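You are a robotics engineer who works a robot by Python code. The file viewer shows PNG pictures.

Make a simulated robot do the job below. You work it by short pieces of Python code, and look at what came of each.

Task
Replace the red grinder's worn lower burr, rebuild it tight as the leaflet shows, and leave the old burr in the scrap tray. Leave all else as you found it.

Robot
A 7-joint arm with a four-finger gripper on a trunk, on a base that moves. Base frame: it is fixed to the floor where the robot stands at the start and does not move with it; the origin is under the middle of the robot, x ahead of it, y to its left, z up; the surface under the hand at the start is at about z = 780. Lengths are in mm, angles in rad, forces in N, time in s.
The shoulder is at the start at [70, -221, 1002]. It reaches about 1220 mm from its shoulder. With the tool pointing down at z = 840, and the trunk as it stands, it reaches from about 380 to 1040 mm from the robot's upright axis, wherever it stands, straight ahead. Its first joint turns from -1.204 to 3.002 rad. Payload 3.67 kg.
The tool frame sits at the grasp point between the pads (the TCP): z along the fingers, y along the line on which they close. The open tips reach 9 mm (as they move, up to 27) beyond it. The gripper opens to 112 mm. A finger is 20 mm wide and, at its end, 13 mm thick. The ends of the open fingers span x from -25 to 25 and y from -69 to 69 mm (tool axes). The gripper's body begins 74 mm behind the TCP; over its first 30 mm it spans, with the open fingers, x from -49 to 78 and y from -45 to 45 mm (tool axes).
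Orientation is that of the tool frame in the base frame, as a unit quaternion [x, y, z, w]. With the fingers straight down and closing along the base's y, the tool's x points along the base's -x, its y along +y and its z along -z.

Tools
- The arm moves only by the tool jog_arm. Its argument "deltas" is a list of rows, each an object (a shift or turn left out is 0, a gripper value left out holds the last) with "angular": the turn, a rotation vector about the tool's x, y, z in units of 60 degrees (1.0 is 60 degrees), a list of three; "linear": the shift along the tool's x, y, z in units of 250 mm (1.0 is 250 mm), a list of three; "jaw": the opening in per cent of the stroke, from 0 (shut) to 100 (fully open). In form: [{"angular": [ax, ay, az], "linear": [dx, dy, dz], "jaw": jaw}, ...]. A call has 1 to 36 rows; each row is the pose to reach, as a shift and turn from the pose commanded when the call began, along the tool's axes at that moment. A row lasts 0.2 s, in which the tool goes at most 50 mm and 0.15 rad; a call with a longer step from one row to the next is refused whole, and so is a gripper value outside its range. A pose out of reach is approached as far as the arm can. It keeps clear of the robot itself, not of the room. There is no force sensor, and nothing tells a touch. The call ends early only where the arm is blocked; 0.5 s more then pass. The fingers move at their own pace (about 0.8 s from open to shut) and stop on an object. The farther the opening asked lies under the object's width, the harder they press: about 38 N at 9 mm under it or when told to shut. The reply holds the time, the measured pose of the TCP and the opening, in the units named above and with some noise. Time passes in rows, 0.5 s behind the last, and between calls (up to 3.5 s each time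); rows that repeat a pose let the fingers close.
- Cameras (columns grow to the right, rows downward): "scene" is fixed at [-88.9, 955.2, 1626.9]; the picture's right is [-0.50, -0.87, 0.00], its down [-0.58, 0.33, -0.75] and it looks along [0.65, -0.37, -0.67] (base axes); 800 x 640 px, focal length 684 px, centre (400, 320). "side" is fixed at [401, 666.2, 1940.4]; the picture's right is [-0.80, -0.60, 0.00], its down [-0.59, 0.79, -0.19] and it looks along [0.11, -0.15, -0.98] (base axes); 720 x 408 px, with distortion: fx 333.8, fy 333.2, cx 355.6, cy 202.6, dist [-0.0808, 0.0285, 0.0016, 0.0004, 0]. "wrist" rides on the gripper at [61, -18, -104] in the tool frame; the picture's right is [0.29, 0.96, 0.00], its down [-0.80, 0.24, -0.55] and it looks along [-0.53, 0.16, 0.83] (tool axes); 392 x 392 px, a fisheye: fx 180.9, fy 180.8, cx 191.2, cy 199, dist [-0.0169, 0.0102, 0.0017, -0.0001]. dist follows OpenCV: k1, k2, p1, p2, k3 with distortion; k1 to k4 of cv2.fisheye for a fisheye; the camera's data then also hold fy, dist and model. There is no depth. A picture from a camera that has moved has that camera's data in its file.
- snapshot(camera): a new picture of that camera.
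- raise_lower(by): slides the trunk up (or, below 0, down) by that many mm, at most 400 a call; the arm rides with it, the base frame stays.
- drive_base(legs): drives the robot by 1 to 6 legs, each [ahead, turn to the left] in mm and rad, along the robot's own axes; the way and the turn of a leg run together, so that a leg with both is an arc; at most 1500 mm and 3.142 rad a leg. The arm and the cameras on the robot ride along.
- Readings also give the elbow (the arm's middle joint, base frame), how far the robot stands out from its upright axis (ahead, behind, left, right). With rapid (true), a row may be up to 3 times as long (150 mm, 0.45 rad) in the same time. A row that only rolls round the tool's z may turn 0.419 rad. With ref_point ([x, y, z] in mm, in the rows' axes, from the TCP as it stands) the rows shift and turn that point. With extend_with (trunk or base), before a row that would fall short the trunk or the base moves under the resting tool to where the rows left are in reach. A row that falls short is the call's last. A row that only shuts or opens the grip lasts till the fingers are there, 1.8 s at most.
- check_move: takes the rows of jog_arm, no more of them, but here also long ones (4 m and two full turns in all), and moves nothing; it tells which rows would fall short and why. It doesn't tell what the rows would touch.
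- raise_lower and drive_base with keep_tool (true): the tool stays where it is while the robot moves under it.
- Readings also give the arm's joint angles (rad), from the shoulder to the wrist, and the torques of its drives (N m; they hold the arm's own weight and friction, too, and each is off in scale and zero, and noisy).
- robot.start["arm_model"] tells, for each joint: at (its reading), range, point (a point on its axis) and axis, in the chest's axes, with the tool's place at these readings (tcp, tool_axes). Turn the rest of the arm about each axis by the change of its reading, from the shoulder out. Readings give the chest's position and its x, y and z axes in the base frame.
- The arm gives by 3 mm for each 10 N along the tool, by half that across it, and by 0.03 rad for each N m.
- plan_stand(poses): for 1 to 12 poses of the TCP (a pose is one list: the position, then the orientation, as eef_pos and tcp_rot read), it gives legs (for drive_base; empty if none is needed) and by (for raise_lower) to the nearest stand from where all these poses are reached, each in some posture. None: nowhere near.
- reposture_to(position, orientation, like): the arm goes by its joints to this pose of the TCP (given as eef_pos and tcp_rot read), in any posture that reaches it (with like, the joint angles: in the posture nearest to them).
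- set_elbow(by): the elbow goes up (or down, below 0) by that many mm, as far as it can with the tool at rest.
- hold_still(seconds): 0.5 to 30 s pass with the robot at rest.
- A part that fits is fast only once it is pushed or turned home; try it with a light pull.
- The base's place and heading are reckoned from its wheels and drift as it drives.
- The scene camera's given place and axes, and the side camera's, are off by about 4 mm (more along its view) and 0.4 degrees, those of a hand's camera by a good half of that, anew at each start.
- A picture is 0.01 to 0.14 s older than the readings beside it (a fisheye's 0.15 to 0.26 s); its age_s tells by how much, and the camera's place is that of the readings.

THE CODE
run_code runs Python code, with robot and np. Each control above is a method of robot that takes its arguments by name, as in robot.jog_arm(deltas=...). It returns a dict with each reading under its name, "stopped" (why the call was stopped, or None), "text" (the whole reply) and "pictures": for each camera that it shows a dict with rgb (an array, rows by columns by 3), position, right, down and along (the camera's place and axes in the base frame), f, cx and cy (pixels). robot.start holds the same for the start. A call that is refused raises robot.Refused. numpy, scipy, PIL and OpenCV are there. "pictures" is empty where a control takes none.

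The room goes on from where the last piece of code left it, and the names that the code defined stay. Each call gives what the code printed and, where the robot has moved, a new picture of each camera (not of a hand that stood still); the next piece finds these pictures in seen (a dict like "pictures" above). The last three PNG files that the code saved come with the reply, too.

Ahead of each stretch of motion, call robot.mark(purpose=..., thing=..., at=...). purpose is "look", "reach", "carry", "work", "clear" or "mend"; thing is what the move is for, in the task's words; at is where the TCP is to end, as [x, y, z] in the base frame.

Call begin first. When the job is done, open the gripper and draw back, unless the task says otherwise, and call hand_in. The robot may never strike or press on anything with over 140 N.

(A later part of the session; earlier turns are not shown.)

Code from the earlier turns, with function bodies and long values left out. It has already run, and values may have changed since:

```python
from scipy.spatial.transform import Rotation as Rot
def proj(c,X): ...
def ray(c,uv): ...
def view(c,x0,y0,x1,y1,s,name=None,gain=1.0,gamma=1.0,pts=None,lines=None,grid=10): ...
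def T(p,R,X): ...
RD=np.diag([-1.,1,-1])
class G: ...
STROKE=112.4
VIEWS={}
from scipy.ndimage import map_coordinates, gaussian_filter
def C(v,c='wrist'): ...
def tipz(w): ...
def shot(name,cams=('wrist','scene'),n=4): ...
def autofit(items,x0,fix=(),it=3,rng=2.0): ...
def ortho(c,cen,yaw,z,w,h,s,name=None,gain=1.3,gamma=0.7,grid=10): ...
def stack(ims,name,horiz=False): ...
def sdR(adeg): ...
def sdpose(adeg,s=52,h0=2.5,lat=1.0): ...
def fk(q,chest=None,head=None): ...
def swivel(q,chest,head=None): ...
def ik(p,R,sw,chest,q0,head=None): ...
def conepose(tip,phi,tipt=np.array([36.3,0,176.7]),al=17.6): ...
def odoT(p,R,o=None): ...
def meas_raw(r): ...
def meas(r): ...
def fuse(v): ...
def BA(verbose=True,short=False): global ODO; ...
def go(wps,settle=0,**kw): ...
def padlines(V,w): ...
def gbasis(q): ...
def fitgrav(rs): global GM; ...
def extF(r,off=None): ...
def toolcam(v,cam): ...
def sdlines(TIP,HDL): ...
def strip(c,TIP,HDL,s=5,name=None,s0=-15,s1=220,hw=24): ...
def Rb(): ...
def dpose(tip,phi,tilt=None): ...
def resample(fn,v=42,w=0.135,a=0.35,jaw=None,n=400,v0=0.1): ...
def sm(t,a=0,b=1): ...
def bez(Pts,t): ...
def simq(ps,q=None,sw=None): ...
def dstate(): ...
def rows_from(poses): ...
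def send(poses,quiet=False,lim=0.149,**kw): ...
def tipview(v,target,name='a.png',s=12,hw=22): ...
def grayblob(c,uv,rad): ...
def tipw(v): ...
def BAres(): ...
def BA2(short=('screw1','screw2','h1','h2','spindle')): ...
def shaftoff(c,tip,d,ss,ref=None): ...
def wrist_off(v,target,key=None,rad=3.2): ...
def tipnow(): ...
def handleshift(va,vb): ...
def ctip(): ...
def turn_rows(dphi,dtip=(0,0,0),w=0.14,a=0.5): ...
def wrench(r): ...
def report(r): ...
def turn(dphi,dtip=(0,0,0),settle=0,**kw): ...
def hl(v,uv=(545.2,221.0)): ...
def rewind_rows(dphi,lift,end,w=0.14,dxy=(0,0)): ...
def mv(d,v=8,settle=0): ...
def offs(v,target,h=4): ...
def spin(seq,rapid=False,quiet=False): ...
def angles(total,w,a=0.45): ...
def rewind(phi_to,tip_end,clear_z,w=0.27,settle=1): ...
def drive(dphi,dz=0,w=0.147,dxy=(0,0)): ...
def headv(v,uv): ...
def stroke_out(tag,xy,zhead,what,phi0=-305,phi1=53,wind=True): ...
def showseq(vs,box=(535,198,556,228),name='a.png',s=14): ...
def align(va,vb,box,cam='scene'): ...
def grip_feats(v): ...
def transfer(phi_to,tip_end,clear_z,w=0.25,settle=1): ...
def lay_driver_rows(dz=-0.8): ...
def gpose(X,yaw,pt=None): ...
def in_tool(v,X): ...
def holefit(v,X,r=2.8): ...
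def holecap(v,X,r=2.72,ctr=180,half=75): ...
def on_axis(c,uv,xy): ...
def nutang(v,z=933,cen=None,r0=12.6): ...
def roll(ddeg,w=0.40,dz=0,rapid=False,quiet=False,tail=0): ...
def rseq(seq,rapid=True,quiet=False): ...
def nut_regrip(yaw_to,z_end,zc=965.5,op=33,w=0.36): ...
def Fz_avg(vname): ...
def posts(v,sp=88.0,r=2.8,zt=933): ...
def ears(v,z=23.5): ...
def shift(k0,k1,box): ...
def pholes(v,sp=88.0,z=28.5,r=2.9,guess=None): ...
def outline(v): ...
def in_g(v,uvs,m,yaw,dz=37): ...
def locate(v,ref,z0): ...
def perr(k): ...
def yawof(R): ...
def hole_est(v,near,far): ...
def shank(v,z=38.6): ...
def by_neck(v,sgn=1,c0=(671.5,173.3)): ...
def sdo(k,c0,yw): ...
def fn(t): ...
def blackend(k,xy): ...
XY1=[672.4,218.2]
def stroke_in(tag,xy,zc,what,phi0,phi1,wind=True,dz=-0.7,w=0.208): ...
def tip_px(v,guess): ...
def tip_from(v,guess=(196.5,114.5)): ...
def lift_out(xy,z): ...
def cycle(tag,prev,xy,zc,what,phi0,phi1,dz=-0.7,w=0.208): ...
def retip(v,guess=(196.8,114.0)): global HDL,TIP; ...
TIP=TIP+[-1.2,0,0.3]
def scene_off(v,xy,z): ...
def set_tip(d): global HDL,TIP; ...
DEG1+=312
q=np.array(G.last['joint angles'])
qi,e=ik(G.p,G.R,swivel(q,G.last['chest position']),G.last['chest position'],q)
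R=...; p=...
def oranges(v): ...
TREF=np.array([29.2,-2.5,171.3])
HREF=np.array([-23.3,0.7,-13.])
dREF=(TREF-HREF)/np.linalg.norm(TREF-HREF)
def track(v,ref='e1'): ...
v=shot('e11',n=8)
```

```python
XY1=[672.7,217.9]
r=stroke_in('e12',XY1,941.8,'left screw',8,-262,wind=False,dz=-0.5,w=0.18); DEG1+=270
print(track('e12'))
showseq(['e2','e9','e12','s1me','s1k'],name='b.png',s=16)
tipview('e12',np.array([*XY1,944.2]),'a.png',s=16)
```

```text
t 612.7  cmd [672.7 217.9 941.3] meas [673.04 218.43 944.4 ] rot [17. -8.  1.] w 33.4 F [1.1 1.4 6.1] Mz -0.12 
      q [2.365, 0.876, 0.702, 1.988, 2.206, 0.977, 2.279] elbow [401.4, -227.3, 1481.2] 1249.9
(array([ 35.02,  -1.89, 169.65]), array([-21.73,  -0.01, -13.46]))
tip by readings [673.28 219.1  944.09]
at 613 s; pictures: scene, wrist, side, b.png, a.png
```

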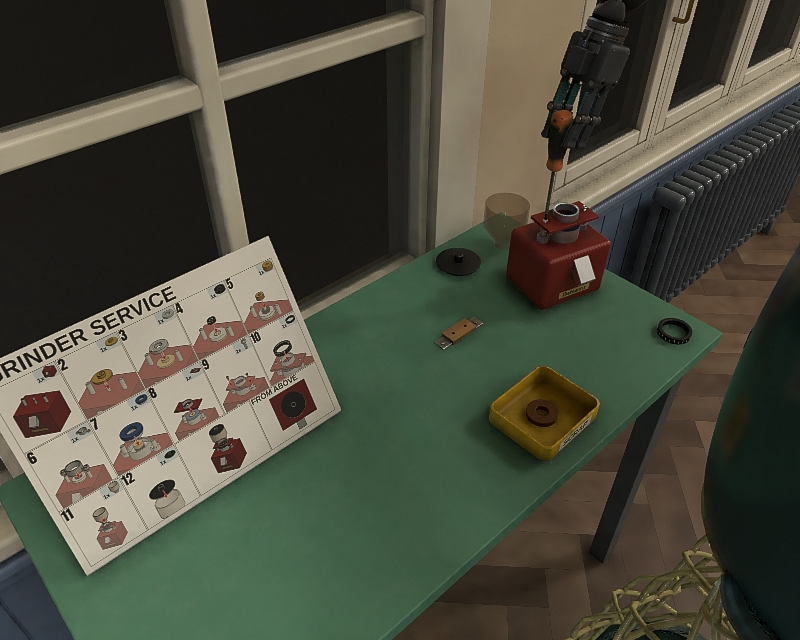

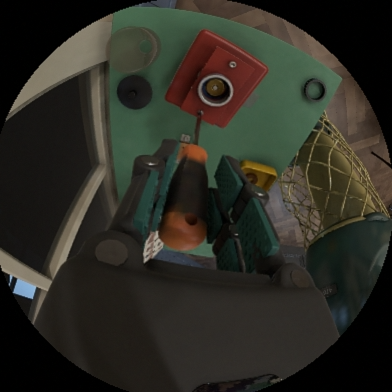

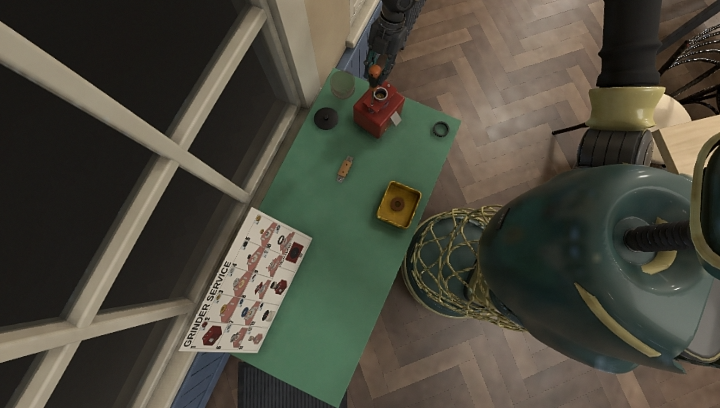

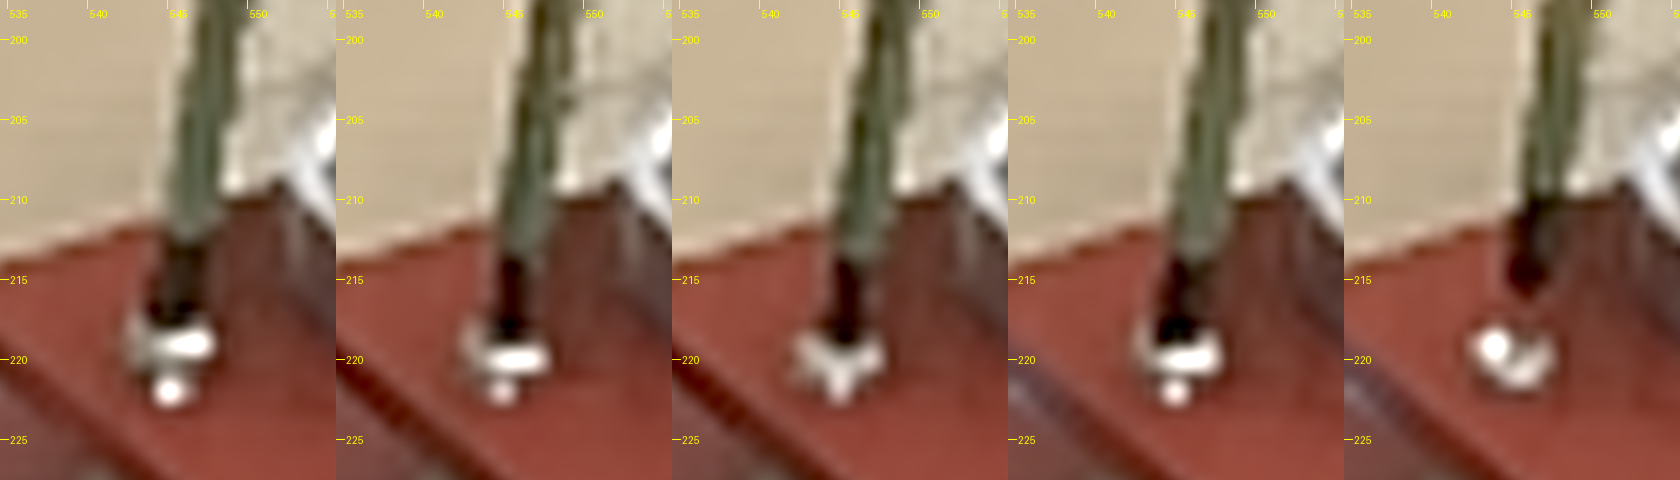

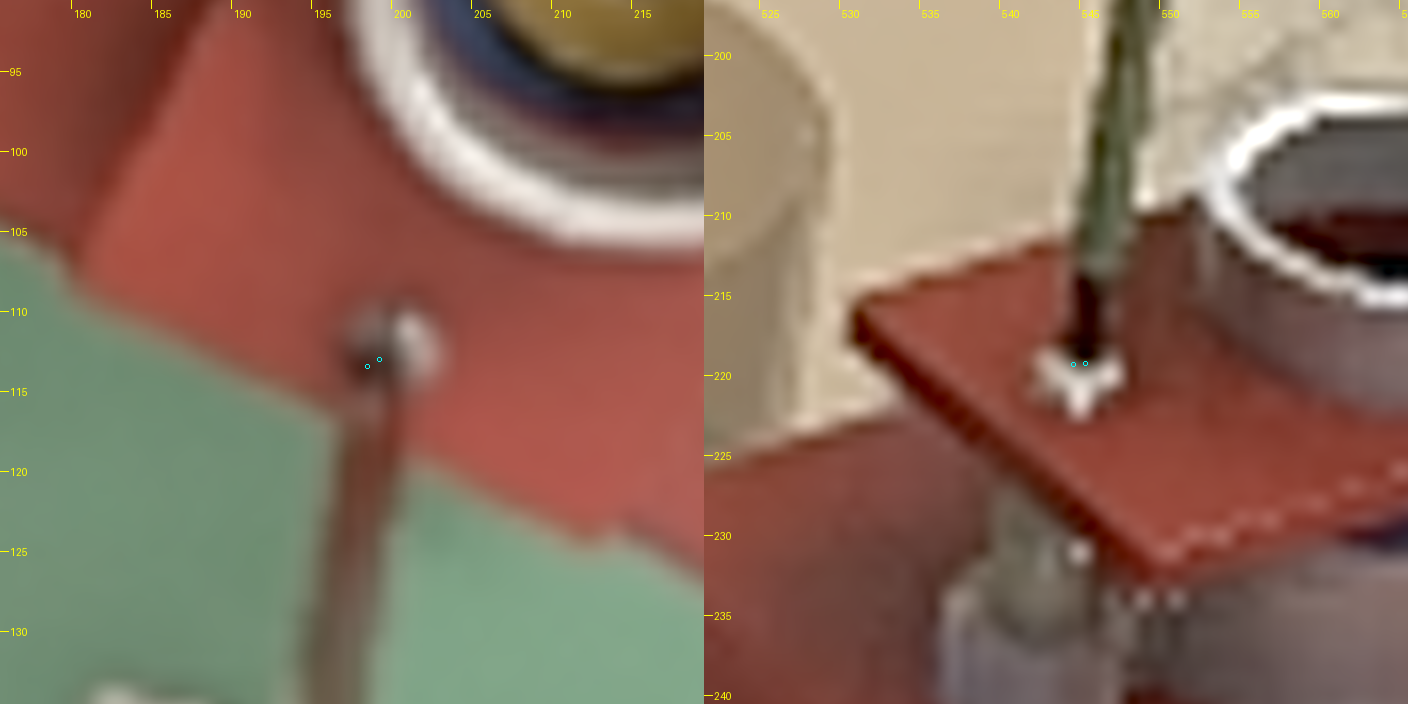

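```python
robot.mark(purpose='work',thing='wind the wrist back for the next stroke on the left cross screw',at=dpose([*XY1,951.5],8)[0].tolist())
lift_out(XY1,954)
rewind(8,[*XY1,951.5],954,settle=1)
v=shot('L6a',n=6); print(scene_off(v,np.array([672.4,218.2]),951.5)[0])
a=offs(v,np.array([672.4,218.2,947.]),h=4.5)
tipview(v,np.array([672.4,218.2,944.5]))
```

```text
t 613.4  cmd [672.7 217.9 954. ] meas [672.72 218.19 953.94] rot [ 4. -4. -2.] w 33.4 F [-0.   0.3 -1.9] Mz 0.01 
      q [2.379, 0.869, 0.703, 1.984, 2.217, 1.0, 2.283] elbow [395.3, -224.6, 1488.7] 1250.7
t 617.8  cmd [672.7 217.9 951.5] meas [673.92 218.46 950.74] rot [ 4.  3. -1.] w 33.4 F [ 0.3  0.2 -2.2] Mz 0.05 
      q [2.098, 0.955, 1.141, 2.199, 1.527, 1.29, -1.915] elbow [426.9, -244.0, 1401.9] 1250.9
Traceback (most recent call last):
  File "code187", line 4, in <module>
    v=shot('L6a',n=6); print(scene_off(v,np.array([672.4,218.2]),951.5)[0])
                             ~~~~~~~~~^^^^^^^^^^^^^^^^^^^^^^^^^^^^^^^^^
  File "code180", line 2, in scene_off
    o,n=shaftoff(C(v,'scene'),np.array([*xy,z]),np.array([0,0,-1.]),[25,35,45,55]); return float(np.mean(o/(1-np.array([25,35,45,55])/190))),n
                 ~^^^^^^^^^^^
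  File "code10", line 67, in C
    def C(v,c='wrist'): return fixcam(VIEWS[v][c],c,None,DV.get(v) if c=='wrist' else None)
                                      ~~~~~^^^
TypeError: unhashable type: 'dict'
at 618 s; pictures: scene, wrist, side
```

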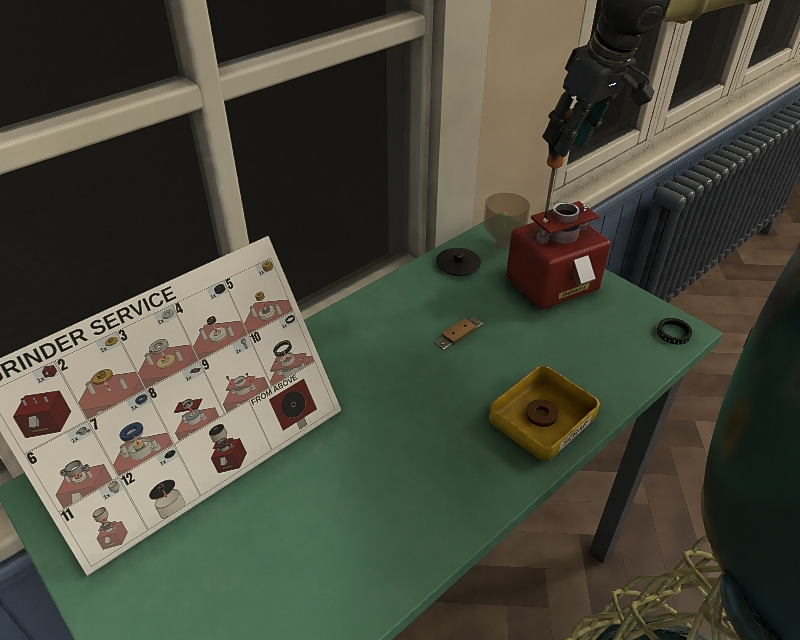

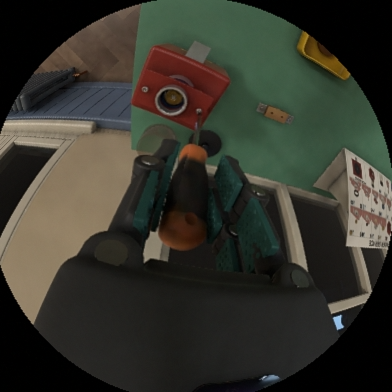

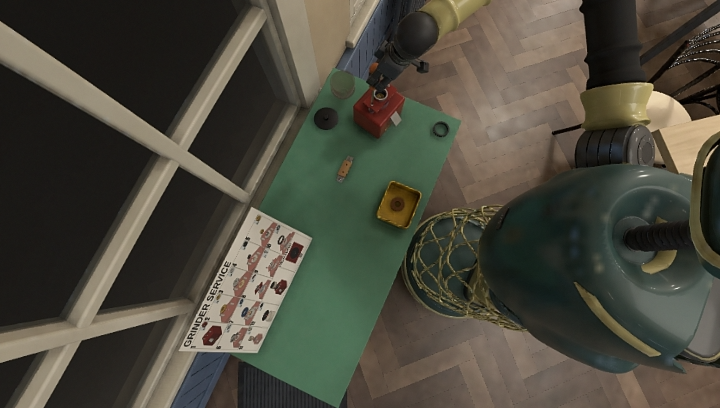

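```python
v='L6a'; print(scene_off(v,np.array([672.4,218.2]),951.5)[0])
try: a=offs(v,np.array([672.4,218.2,947.]),h=4.5)
except Exception as e: print(e)
tipview(v,np.array([672.4,218.2,944.5]))
print(list(VIEWS.keys())[-30:])
```

```text
-2.011056675299259
wrist [2.71 1.7  3.62] r 2.9 | scene -1.49 along [-0.7  -0.72] wrist says -3.11
tip by readings [673.81 218.89 950.62]
['t6_1', 't6_2', 't7', 'k1', 'k2', 'k3', 'k4', 'k5', 'k6', 'k7', 'k8', 'k9', 'k10', 'd1', 'd2', 'd3', 'd4', 'e1', 'e2', 'e3', 'e4', 'e5', 'e6', 'e7', 'e8', 'e9', 'e10', 'e11', 'e12', 'L6a']
at 618 s; pictures: a.png
```

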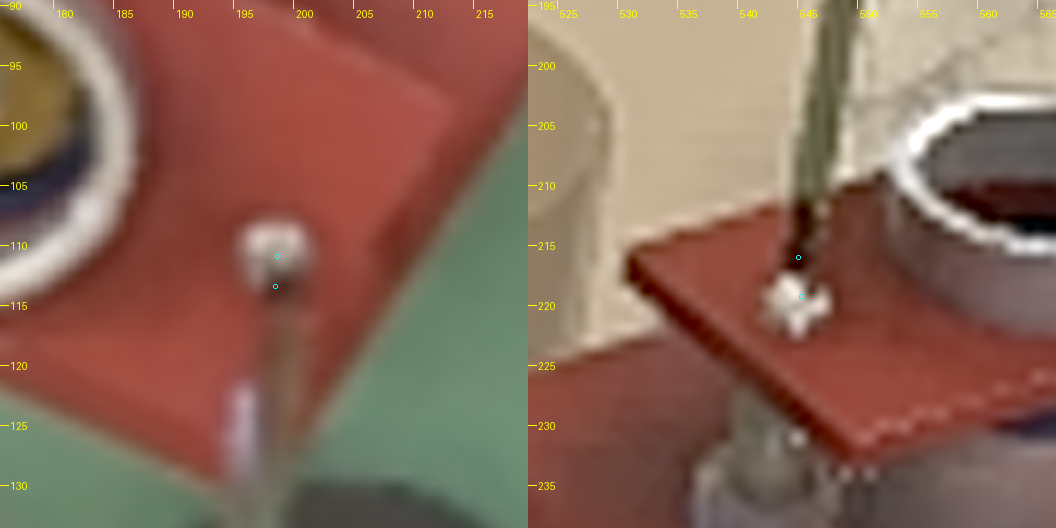

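```python
for v in ['e9','e10','e11','e12','L6a']:
    V=VIEWS[v]; tp=T(V['pt'],V['Rt'],TIP)
    print(v,tp.round(2),round(scene_off(v,np.array([672.4,218.2]),tp[2])[0],2))
    try: print('   ',wrist_off(v,np.array([672.4,218.2,tp[2]-4]))[0])
    except Exception as e: print(e)
tipview('e11',np.array([672.4,218.2,944.5]),'b.png')
```

```text
e9 [674.23 220.49 946.36] -1.92
    [1.93 2.   4.  ]
e10 [674.23 220.49 946.36] -1.93
    [1.95 1.99 4.  ]
e11 [671.87 217.6  952.13] 0.05
    [1.74 1.72 4.  ]
e12 [673.28 219.1  944.09] -1.56
    [2.14 1.27 4.  ]
L6a [673.81 218.89 950.62] -2.01
    [2.56 1.65 4.  ]
tip by readings [671.87 217.6  952.13]
at 618 s; pictures: b.png
```

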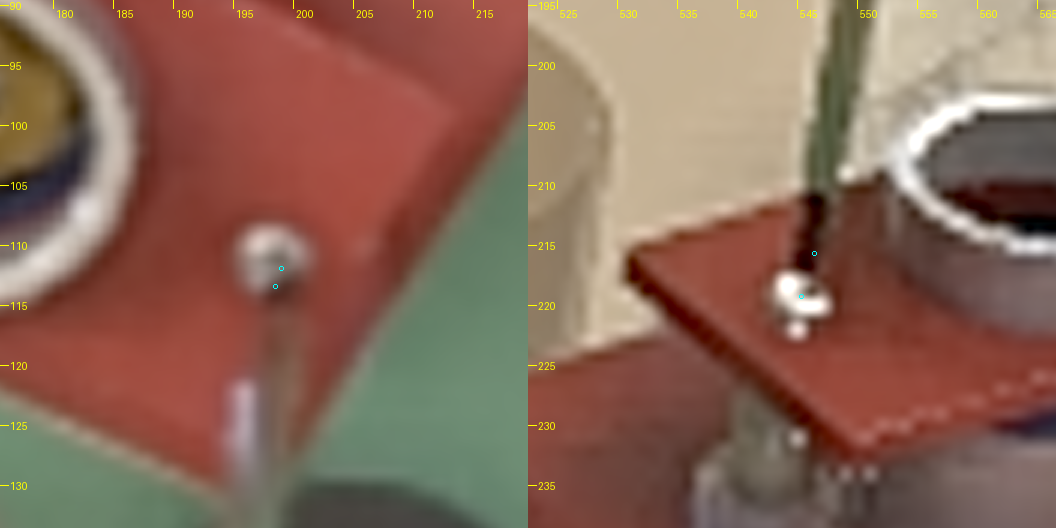

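```python
XY1=[672.5,217.8]
r=stroke_in('L6b',XY1,941.0,'left cross screw',8,-262,wind=False,dz=-0.5,w=0.18); DEG1+=270
print(scene_off('L6b',np.array([672.4,218.2]),944)[0], track('L6b'))
showseq(['e11','e12','L6a','L6b','s1a','drv'])
```

```text
t 624.3  cmd [672.5 217.8 940.5] meas [674.26 219.77 943.59] rot [ 7. -5.  6.] w 33.4 F [0.8 0.4 5.7] Mz -0.1 
      q [2.325, 0.894, 0.761, 1.984, 2.168, 1.018, 2.307] elbow [403.8, -231.3, 1469.9] 1250.7
-1.4941210508338194 (array([ 35.03,  -1.7 , 169.65]), array([-21.01,  -0.1 , -13.67]))
at 624 s; pictures: scene, wrist, side, a.png
```

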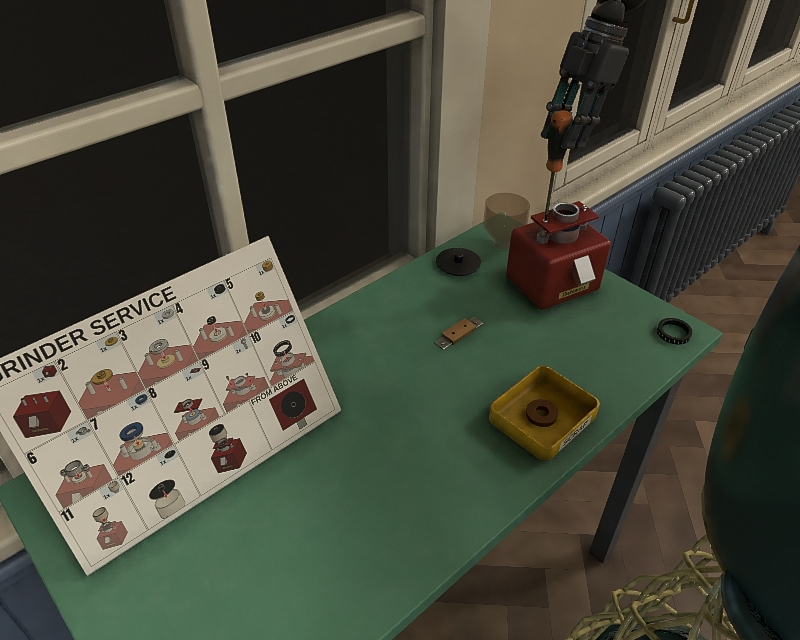

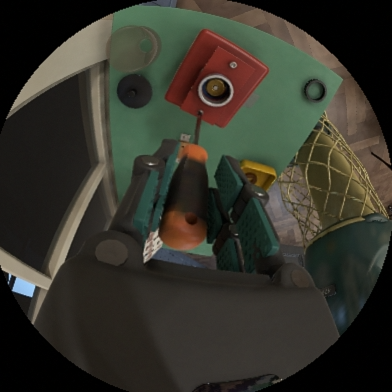

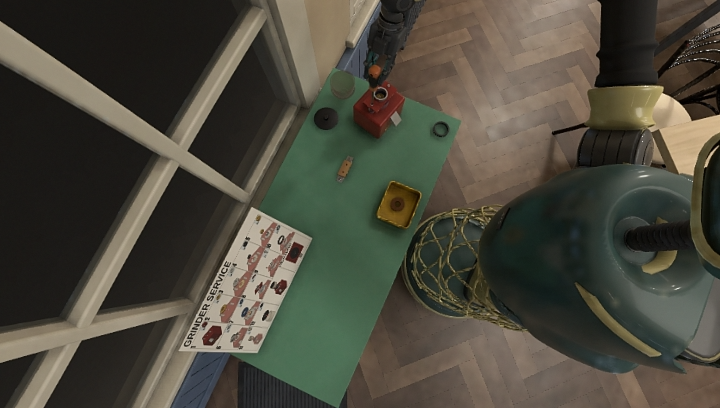

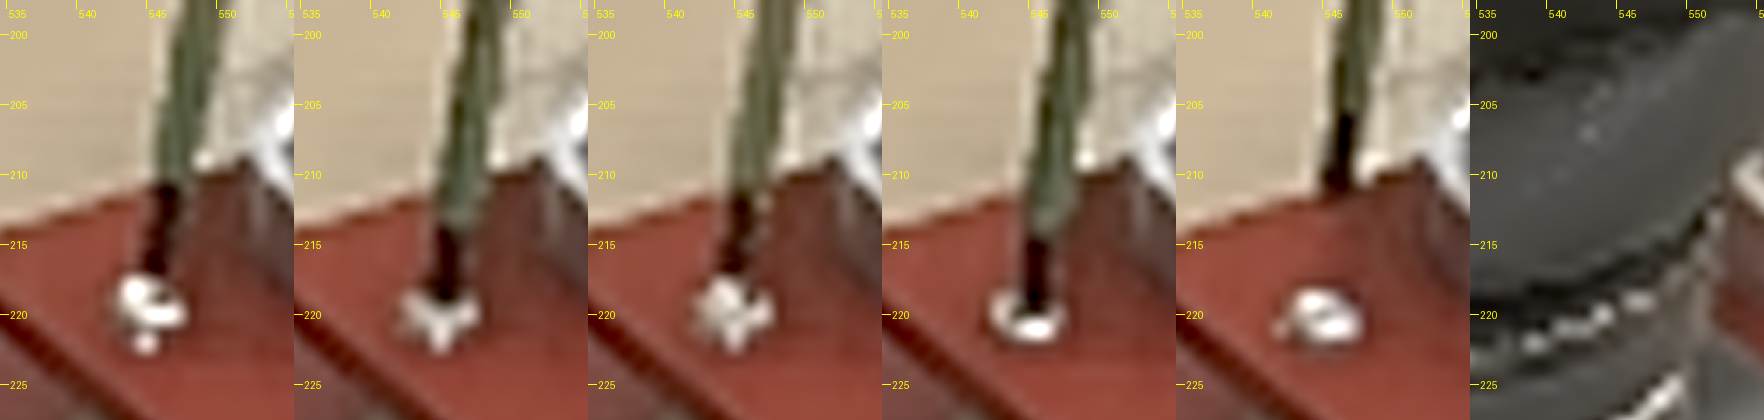

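```python
set_tip([0,-0.5,0])
robot.mark(purpose='work',thing='wind the wrist back for the next stroke on the left cross screw',at=dpose([*XY1,950.5],8)[0].tolist())
lift_out(XY1,953)
rewind(8,[*XY1,950.5],953,settle=1)
shot('L7a',n=6); v='L7a'; V=VIEWS[v]; tp=T(V['pt'],V['Rt'],TIP)
print(tp.round(2),scene_off(v,np.array([672.4,218.2]),tp[2])[0],wrist_off(v,np.array([672.4,218.2,tp[2]-4]))[0])
tipview(v,np.array([672.4,218.2,944]))
```

```text
TIP [ 35.04  -0.51 169.46]
t 625.2  cmd [672.5 217.8 953. ] meas [672.97 217.89 952.24] rot [-2.  1.  4.] w 33.4 F [-0.3 -0.1 -1.3] Mz 0.04 
      q [2.337, 0.892, 0.764, 1.981, 2.182, 1.037, 2.306] elbow [401.8, -232.5, 1472.6] 1250.5
t 629.6  cmd [672.5 217.8 950.5] meas [671.72 218.65 949.9 ] rot [2. 5. 3.] w 33.4 F [ 0.5 -0.2 -2.1] Mz 0.04 
      q [2.08, 0.958, 1.161, 2.199, 1.52, 1.299, -1.918] elbow [425.9, -246.3, 1399.2] 1250.6
[672.16 218.39 949.93] -1.4343930606645534 [2.2 1.6 4. ]
tip by readings [672.16 218.39 949.93]
at 630 s; pictures: scene, wrist, side, a.png
```

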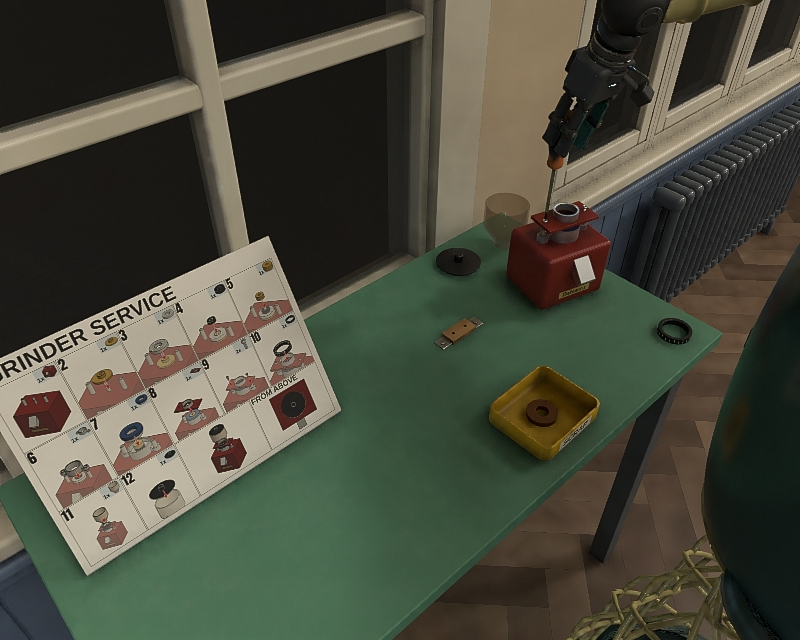

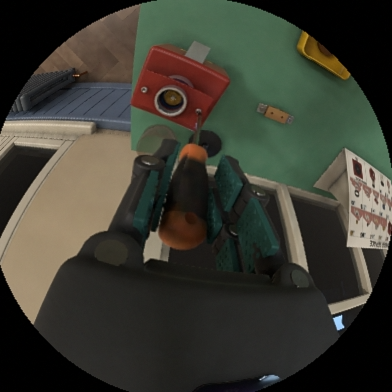

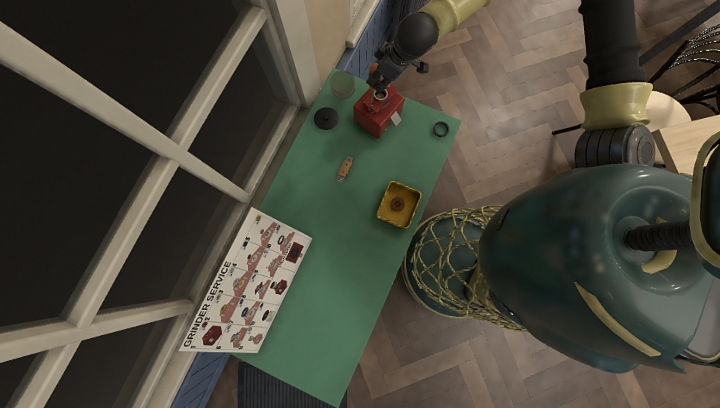

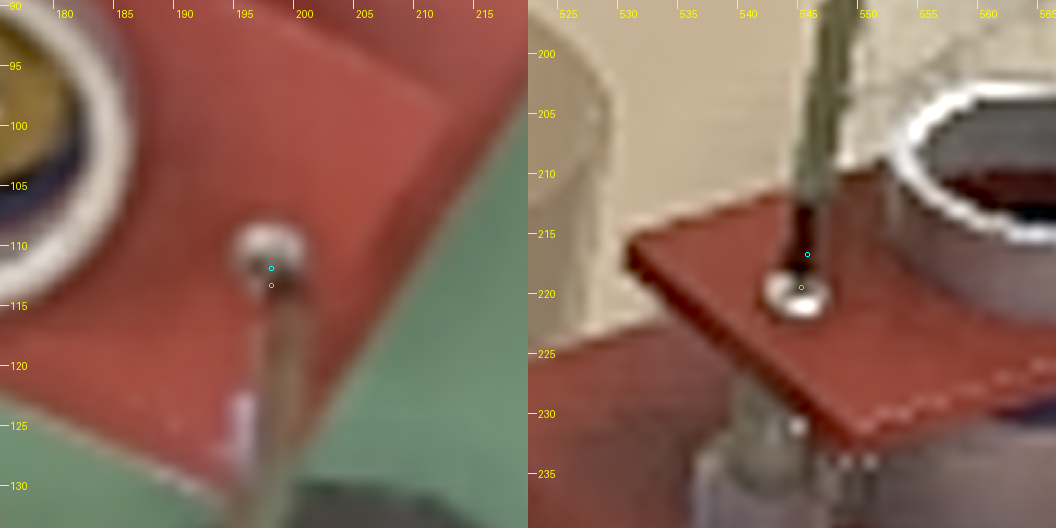

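```python
r=stroke_in('L7b',XY1,940.3,'left cross screw',8,-172,wind=False,dz=-0.35,w=0.18); DEG1+=180
Mz=wrench(r)[3]
if abs(Mz)<0.2:
    r=drive(-90,-0.15); DEG1+=90; shot('L7c',n=6)
print(DEG1,G.phi)
vs=[k for k in ['L6b','L7a','L7b','L7c'] if k in VIEWS]
for k in vs: print(k,scene_off(k,np.array([672.4,218.2]),944)[0], track(k))
showseq(vs+['s1a','s1b'])
```

```text
t 634.3  cmd [672.5  217.8  939.95] meas [671.94 217.93 946.7 ] rot [6. 2. 5.] w 33.4 F [-0.2 -0.4 16.6] Mz -0.08 
      q [2.084, 0.73, 1.023, 1.765, 2.155, 1.531, 0.848] elbow [487.8, -153.7, 1431.4] 1249.6
t 637.2  cmd [672.5 217.8 939.8] meas [673.26 219.81 947.07] rot [20. -2.  6.] w 33.4 F [ 0.7  0.3 13.8] Mz -0.03 
      q [2.288, 0.927, 0.813, 1.983, 2.149, 1.045, 2.316] elbow [400.0, -242.7, 1451.6] 1251.9
1825 -262.0
L6b -1.4941210508338194 (array([ 35.03,  -1.7 , 169.65]), array([-21.01,  -0.1 , -13.67]))
L7a -1.444922660882069 (array([ 36.67,  -0.7 , 169.2 ]), array([-22.06,   0.07, -13.37]))
L7b -1.684258183106019 (array([ 36.78,   1.68, 169.21]), array([-22.16,   0.54, -13.33]))
L7c 1.5309897039344258 (array([ 36.37,  -1.56, 169.27]), array([-20.8 ,  -0.22, -13.73]))
at 637 s; pictures: scene, wrist, side, a.png
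```

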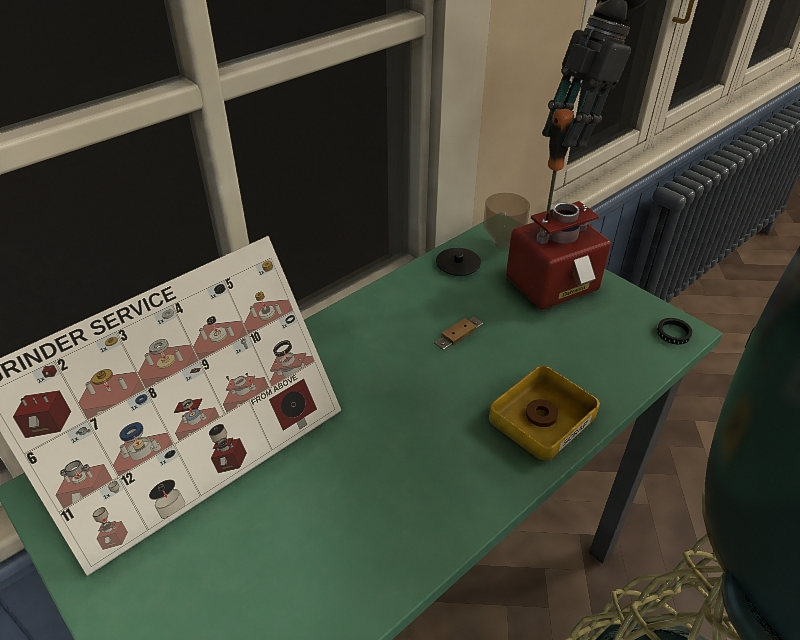

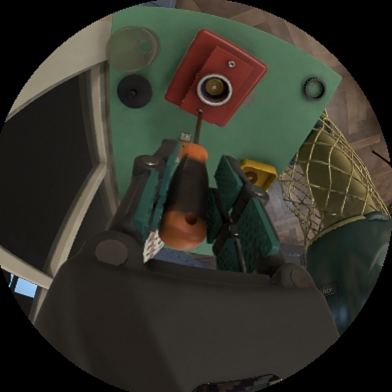

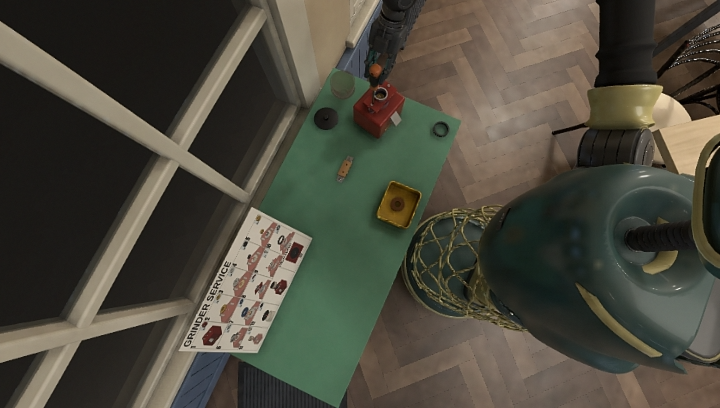

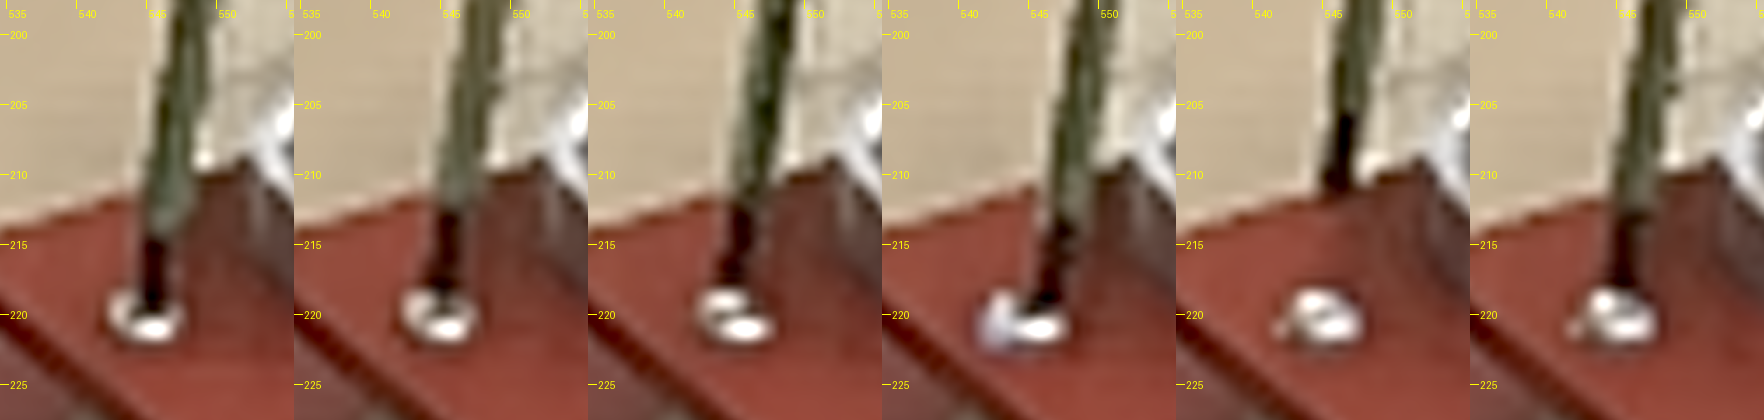

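```python
print(VIEWS['s1a'].keys())
t0=VIEWS['s1b'].get('t')
print(t0)
rows=[]
for i,l in enumerate(G.log):
    r=l['r']; 
    if 'joint torques' not in r: continue
    if 30<r['gripper_width']<36:
        p,R=meas(r); W_=wrench(r); e=Rot.from_matrix(R@l['R'].T).as_rotvec()
        RDm=l['R']@Rb().T@RD; ph=np.degrees(np.arctan2(RDm[1,0],RDm[0,0]))
        print(i,r['time_s'],round(ph),(p+R@TIP).round(1),(l['p']+l['R']@TIP)[2].round(1),W_.round(2),(e*1000).round(0))
ims=[]
for k in ['L6b','L7a','L7b','L7c']:
    V=VIEWS[k]; c=C(k,'wrist'); u=proj(c,T(V['pt'],V['Rt'],TIP))[0].astype(int)
    ims.append(view(c,u[0]-12,u[1]-14,u[0]+12,u[1]+14,16,None,1.4,0.7,grid=5))
stack(ims,'a.png',True)
```

```text
dict_keys(['wrist', 'scene', 'side', 'p', 'R', 'r', 'raw', 'pt', 'Rt'])
None
1 3.6 -2 [635.7 175.7 899.7] 899.1 [ 0.06 -0.08 -0.65 -0.06] [ 2.  2. -1.]
6 13.9 -2 [783.9 297.7 647.1] 646.9 [-0.04  0.11  0.7   0.02] [ 2. -0. -1.]
24 52.6 8 [410.1 534.6 789. ] 790.2 [-0.54 -0.36  0.07 -0.27] [-2. -1.  3.]
25 53.7 8 [410.4 534.1 834.8] 835.2 [ 0.72  0.38 -0.53  0.1 ] [ 3. -2.  2.]
26 58.5 -107 [ 626.1  326.3 1003.4] 1003.8 [-0.4   0.05 -1.85 -0.04] [-0.  2. -2.]
27 63.6 88 [672.4 215.7 964.7] 965.5 [-0.13  0.32 -2.47 -0.01] [ 7. -1.  1.]
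28 64.7 88 [672.2 215.2 950.4] 951.0 [-0.1   0.02 -2.17 -0.04] [ 7. -1.  3.]
29 65.5 88 [674.2 214.6 946.3] 942.5 [ 1.37 -0.15  7.51  0.02] [  8. -11.   2.]
30 68.5 178 [677.7 218.5 946.1] 943.0 [ 0.56  0.42  6.69 -0.04] [ 8. -1. -2.]
31 74.8 48 [671.2 215.6 944.9] 943.3 [0.07 0.17 5.37 0.13] [10. -6. -3.]
32 79.8 -112 [672.4 221.4 955.1] 957.3 [-0.12 -0.27 -1.76  0.04] [ 0.  5. -0.]
33 84.5 88 [672.8 211.6 954.3] 957.3 [ 0.1  -0.57 -2.02 -0.12] [ 1. -4.  4.]
34 85.3 88 [671.7 213.5 951.5] 952.8 [-0.05  0.52 -2.77  0.07] [ 3. -3.  6.]
35 86.4 88 [672.2 215.5 946.5] 940.8 [ 0.88 -0.51 14.47  0.1 ] [  7. -10.   5.]
36 88.8 158 [675.1 217.2 945.3] 940.8 [-0.07  0.37 11.98 -0.03] [ 3.  4. -2.]
37 95.8 53 [671.8 215.  946.2] 942.3 [ 0.29 -0.15 10.36  0.  ] [ 4. -8. -4.]
38 96.6 53 [670.7 215.9 957.1] 958.3 [ 0.25  0.39 -2.48  0.05] [ 0.  2. -2.]
39 102.2 55 [670.6 215.7 952.4] 953.6 [ 0.32  0.47 -4.2  -0.09] [ 3. -2.  4.]
40 107.5 -135 [674.6 220.4 948.4] 942.9 [ 0.14  0.28 12.61 -0.02] [ 2. -4.  0.]
41 112.4 53 [671.4 216.2 947.9] 943.3 [-0.25 -0.43  8.96  0.05] [ 6. -3.  3.]
42 113.3 53 [671.2 215.2 957. ] 958.3 [ 0.2   0.14 -2.51 -0.01] [-2. -0.  5.]
43 119.0 55 [670.9 215.3 953. ] 953.9 [ 0.73  0.62 -4.5  -0.04] [-0.  0.  6.]
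44 126.4 53 [670.6 216.2 948.6] 944.6 [ 0.41 -0.05  9.84 -0.07] [ 4. -6.  1.]
45 127.5 53 [669.5 215.4 959.5] 959.6 [-0.3  -0.16 -1.36  0.03] [2. 2. 3.]
46 133.0 55 [671.  214.8 954.3] 954.6 [ 0.29  0.71 -4.26 -0.06] [ 2. -3.  4.]
47 140.4 53 [670.5 216.8 950.3] 945.3 [ 0.16 -0.53  9.79 -0.03] [ 7. -7. -3.]
48 141.4 53 [669.5 215.7 960.2] 960.3 [ 0.26  0.34 -2.89  0.  ] [ 6. -0. -1.]
49 147.2 55 [669.8 215.7 953.5] 955.5 [ 0.67  0.47 -4.04 -0.04] [2. 2. 0.]
50 154.5 53 [670.7 217.4 950.9] 946.2 [-0.76 -0.33 10.64  0.01] [ 6.  0. -6.]
51 155.5 53 [671.2 215.7 959.9] 961.2 [ 0.01 -0.15 -1.45  0.06] [ 3.  3. -4.]
52 161.2 55 [670.4 216.5 956.4] 956.2 [ 0.68  0.21 -3.63 -0.13] [1. 3. 5.]
53 168.9 53 [671.1 217.1 950.2] 946.9 [-0.11 -0.39  7.35  0.12] [ 7. -5.  4.]
54 169.7 53 [669.8 215.1 961. ] 961.9 [ 0.3   0.2  -1.86  0.03] [5. 1. 3.]
55 176.0 48 [667.9 129.2 957.4] 958.6 [ 0.37  0.15 -3.35 -0.01] [1. 3. 1.]
56 177.2 48 [668.4 129.5 948.1] 941.4 [-0.91  0.14 15.76  0.05] [ 7. -6.  3.]
57 182.0 -134 [671.5 132.6 947.9] 941.8 [ 0.32  0.02 13.61  0.09] [-3. -1.  1.]
58 186.6 45 [667.6 128.2 947.3] 942.3 [-0.42 -0.04 11.86 -0.04] [ 1. -9. -5.]
59 187.8 45 [666.4 126.9 956.7] 957.3 [-0.26  0.15 -1.92 -0.01] [-1.  1. -4.]
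60 193.6 48 [666.8 128.5 951. ] 953.2 [ 0.84  0.73 -5.68 -0.1 ] [ 5. -2.  5.]
61 201.0 45 [667.8 128.2 949.2] 943.9 [-0.15  0.26  9.06 -0.02] [-1. -6. -0.]
62 202.1 45 [667.3 129.3 957.8] 958.9 [-0.08  0.54 -2.    0.05] [ 3.  1. -2.]
63 208.5 48 [665.9 128.9 953.1] 953.9 [ 0.81  0.33 -4.44 -0.01] [ 5. -2.  5.]
64 216.0 45 [667.  129.7 949. ] 944.6 [ 0.49 -0.33 11.23  0.02] [  1. -11.  -0.]
65 217.1 45 [666.6 127.8 956.8] 959.6 [ 0.78  0.65 -3.96 -0.06] [ 2. -2. -1.]
66 223.3 48 [668.3 129.  953.1] 954.6 [-0.09  0.38 -3.16  0.05] [ 1. -2.  1.]
67 230.8 45 [666.2 129.4 950.1] 945.3 [-0.46 -0.98 11.06  0.14] [-0. -8. -0.]
68 231.8 45 [668.  128.5 960.6] 960.3 [ 0.07  0.02 -1.41  0.02] [-0. -3.  2.]
69 237.3 48 [668.1 129.2 954.8] 955.3 [ 0.68 -0.2  -2.81 -0.06] [6. 1. 1.]
70 244.8 45 [667.3 130.4 951.9] 946.0 [-0.12 -0.3   9.44  0.04] [ 4. -8.  1.]
71 245.7 45 [666.3 128.5 961.2] 961.0 [ 0.28  0.18 -2.32 -0.04] [ 4. -4.  1.]
72 251.4 48 [666.3 128.8 956.1] 956.1 [ 0.77  0.32 -4.59 -0.1 ] [ 9. -1.  4.]
73 258.7 45 [667.1 130.4 952.3] 946.8 [-0.44  0.53  9.61 -0.04] [ 7. -9. -1.]
74 259.6 45 [667.1 128.6 961.4] 961.8 [-0.04  0.11 -1.32 -0.08] [ 3. -4. -1.]
75 264.7 8 [409.5 534.8 789.8] 789.4 [-1.18 -0.51 -1.11 -0.13] [ 3. -0.  3.]
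76 265.2 8 [408.4 535.  787.6] 787.6 [-0.41 -0.43 -1.19 -0.15] [ 5. -1.  1.]
120 335.6 87 [670.5 140.1 782. ] 781.5 [-0.59  0.19 -0.29  0.08] [ 6. -0.  1.]
124 347.0 87 [670.4 139.8 782.9] 782.4 [-0.38  0.16  0.59 -0.03] [ 1. -7.  3.]
127 356.7 87 [671.  139.5 784.2] 783.3 [ 0.24 -0.02 -1.24 -0.03] [ 1. -1.  1.]
130 366.3 87 [669.6 139.7 783.6] 784.2 [-0.35 -0.18 -0.77 -0.02] [ 6. -0. -2.]
134 376.2 87 [669.9 140.3 784.4] 785.0 [ 0.26  0.03 -1.69 -0.03] [ 7. -2. -2.]
141 388.5 -93 [661.1 352.2 639.9] 639.0 [ 0.14  0.08 -0.26  0.05] [ 4. -2.  1.]
142 391.7 -93 [672.9 209.5 773.6] 773.1 [-0.52 -0.09 -0.37  0.08] [ 4. -2.  1.]
146 397.4 -93 [716.8 350.3 638.2] 638.0 [-0.28 -0.09  0.21 -0.03] [ 7. -2.  1.]
161 422.1 -93 [717.3 350.6 639. ] 638.3 [-0.76  0.1  -0.75  0.03] [ 4. -4.  7.]
166 428.7 -93 [672.  211.8 772.2] 772.3 [-0.55  0.07 -0.7   0.14] [ 4. -4.  4.]
167 431.7 -93 [660.9 351.  639.3] 639.5 [-0.7  -0.03 -0.1   0.09] [ 3. -0.  7.]
173 448.5 42 [645.8 150.7 785.8] 784.9 [-0.14 -0.11 -0.74 -0.01] [ 3.  3. -1.]
176 458.1 42 [644.2 150.4 784.9] 784.0 [-0.46 -0.18 -0.34  0.14] [5. 4. 4.]
179 467.4 42 [644.7 150.  781.2] 783.1 [-0.13  0.17 -0.71 -0.08] [3. 3. 0.]
182 476.9 42 [644.7 150.6 781.9] 782.2 [-0.08 -0.25 -0.85  0.  ] [ 3. -1.  2.]
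190 489.0 154 [703.6 160.4 780.8] 781.6 [ 0.13  0.02 -1.21  0.02] [ 2. -0.  2.]
234 556.8 10 [403.3 533.6 791.2] 790.2 [ 0.19 -0.56 -0.05 -0.25] [1. 3. 2.]
235 558.6 10 [404.5 530.9 835.6] 835.2 [-0.47  0.11 -0.85 -0.04] [1. 2. 2.]
236 563.7 50 [666.8 217.4 959. ] 958.4 [ 0.22  0.34 -2.98  0.04] [ 3. -0.  3.]
237 565.0 50 [668.7 214.7 949. ] 943.7 [ 0.3  -1.3   7.48  0.1 ] [ 2. -9.  2.]
238 571.9 55 [670.3 216.2 946.7] 942.5 [ 2.45  0.63  5.91 -0.04] [ 12. -17.   4.]
239 572.8 56 [657.4 219.1 957.1] 956.7 [-0.51  0.36 -1.14  0.11] [ 3. -1. -1.]
240 578.4 56 [658.9 218.6 950.1] 952.7 [-0.11 -0.24 -1.95 -0.  ] [ 2. -4. -1.]
241 579.7 50 [670.6 218.  953.2] 953.6 [ 0.18  0.3  -1.51 -0.02] [ 2. -1. -4.]
242 586.8 62 [672.8 220.1 948.2] 941.6 [ 1.63  1.87  9.21 -0.  ] [ 20. -19.   3.]
243 587.9 62 [671.4 220.2 955.8] 956.0 [ 0.25  0.37 -2.38  0.06] [ 5. -2.  6.]
244 593.5 50 [670.2 220.  953.8] 953.5 [ 0.11 -0.07 -2.04  0.02] [4. 1. 2.]
245 594.3 50 [670.  218.2 948.2] 942.6 [-0.36 -0.42  9.99 -0.02] [ 7. -5.  2.]
246 600.7 98 [674.3 219.3 946.7] 941.9 [2.71 2.6  5.65 0.07] [ 21. -15.   0.]
247 601.5 98 [672.1 218.1 954.6] 955.0 [-0.34  0.19 -2.89  0.12] [3. 1. 3.]
248 606.0 8 [671.5 216.7 952.9] 952.5 [ 0.18  0.16 -2.11  0.06] [ 4.  1. -3.]
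249 612.7 98 [673.5 218.5 944.4] 941.3 [ 1.09  1.4   6.12 -0.12] [17. -8.  1.]
250 613.4 98 [673.2 218.3 953.9] 954.0 [-0.03  0.3  -1.87  0.01] [ 4. -4. -2.]
251 617.8 8 [674.  218.  950.7] 951.5 [ 0.32  0.18 -2.23  0.05] [ 4.  3. -1.]
252 624.3 98 [674.8 219.8 943.6] 940.5 [ 0.75  0.41  5.74 -0.1 ] [ 7. -5.  6.]
253 625.2 98 [673.  217.9 952.2] 953.0 [-0.29 -0.1  -1.33  0.04] [-2.  1.  4.]
254 629.6 8 [671.7 218.6 949.9] 950.5 [ 0.48 -0.2  -2.07  0.04] [2. 5. 3.]
255 634.3 -172 [671.9 217.9 946.7] 940.0 [-0.21 -0.43 16.64 -0.08] [6. 2. 5.]
256 637.2 98 [673.3 219.8 947.1] 939.8 [ 0.68  0.3  13.81 -0.03] [20. -2.  6.]
at 637 s; pictures: a.png
```

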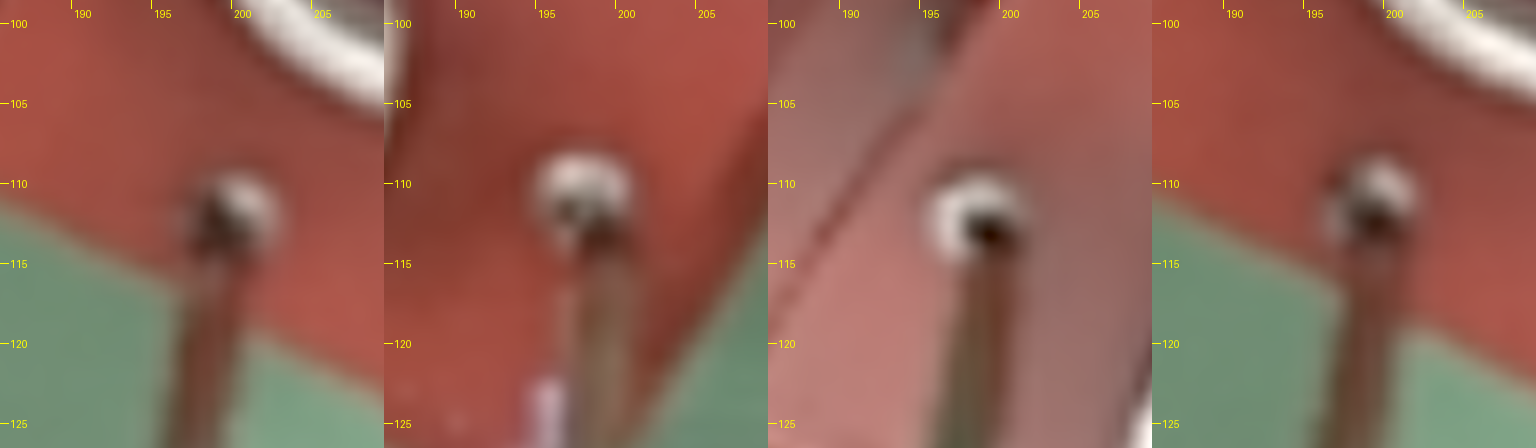

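```python
robot.mark(purpose='work',thing='wind the wrist back for the last turn on the left cross screw',at=dpose([*XY1,950.5],-37)[0].tolist())
lift_out(XY1,953)
rewind(-37,[*XY1,950.5],953,settle=1)
shot('L8a',n=8); v='L8a'; V=VIEWS[v]; tp=T(V['pt'],V['Rt'],TIP)
print(tp.round(2),scene_off(v,np.array([672.4,218.2]),tp[2])[0],wrist_off(v,np.array([672.4,218.2,tp[2]-4]))[0],track(v))
tipview(v,np.array([672.4,218.2,944]))
showseq(['L7a','L8a','s1a','s1b'],name='b.png')
```

```text
t 638.1  cmd [672.5 217.8 953. ] meas [673.02 218.57 952.69] rot [ 1. -2.  2.] w 33.4 F [ 0.3  0.5 -3.1] Mz 0.02 
      q [2.302, 0.913, 0.813, 1.981, 2.152, 1.063, 2.33] elbow [400.8, -235.9, 1460.3] 1251.4
t 641.9  cmd [672.5 217.8 950.5] meas [672.72 218.62 951.17] rot [ 6. -3. -2.] w 33.4 F [ 0.3  0.1 -2. ] Mz 0.02 
      q [2.066, 0.815, 1.166, 2.136, 1.552, 1.501, -1.086] elbow [470.3, -188.3, 1418.2] 1251.1
[672.51 218.17 950.61] -2.0304967127607836 [-0.12 -0.86  4.  ] (array([ 36.43,   0.74, 169.3 ]), array([-21.7 ,  -0.48, -13.48]))
tip by readings [672.51 218.17 950.61]
at 642 s; pictures: scene, wrist, side, a.png, b.png
```

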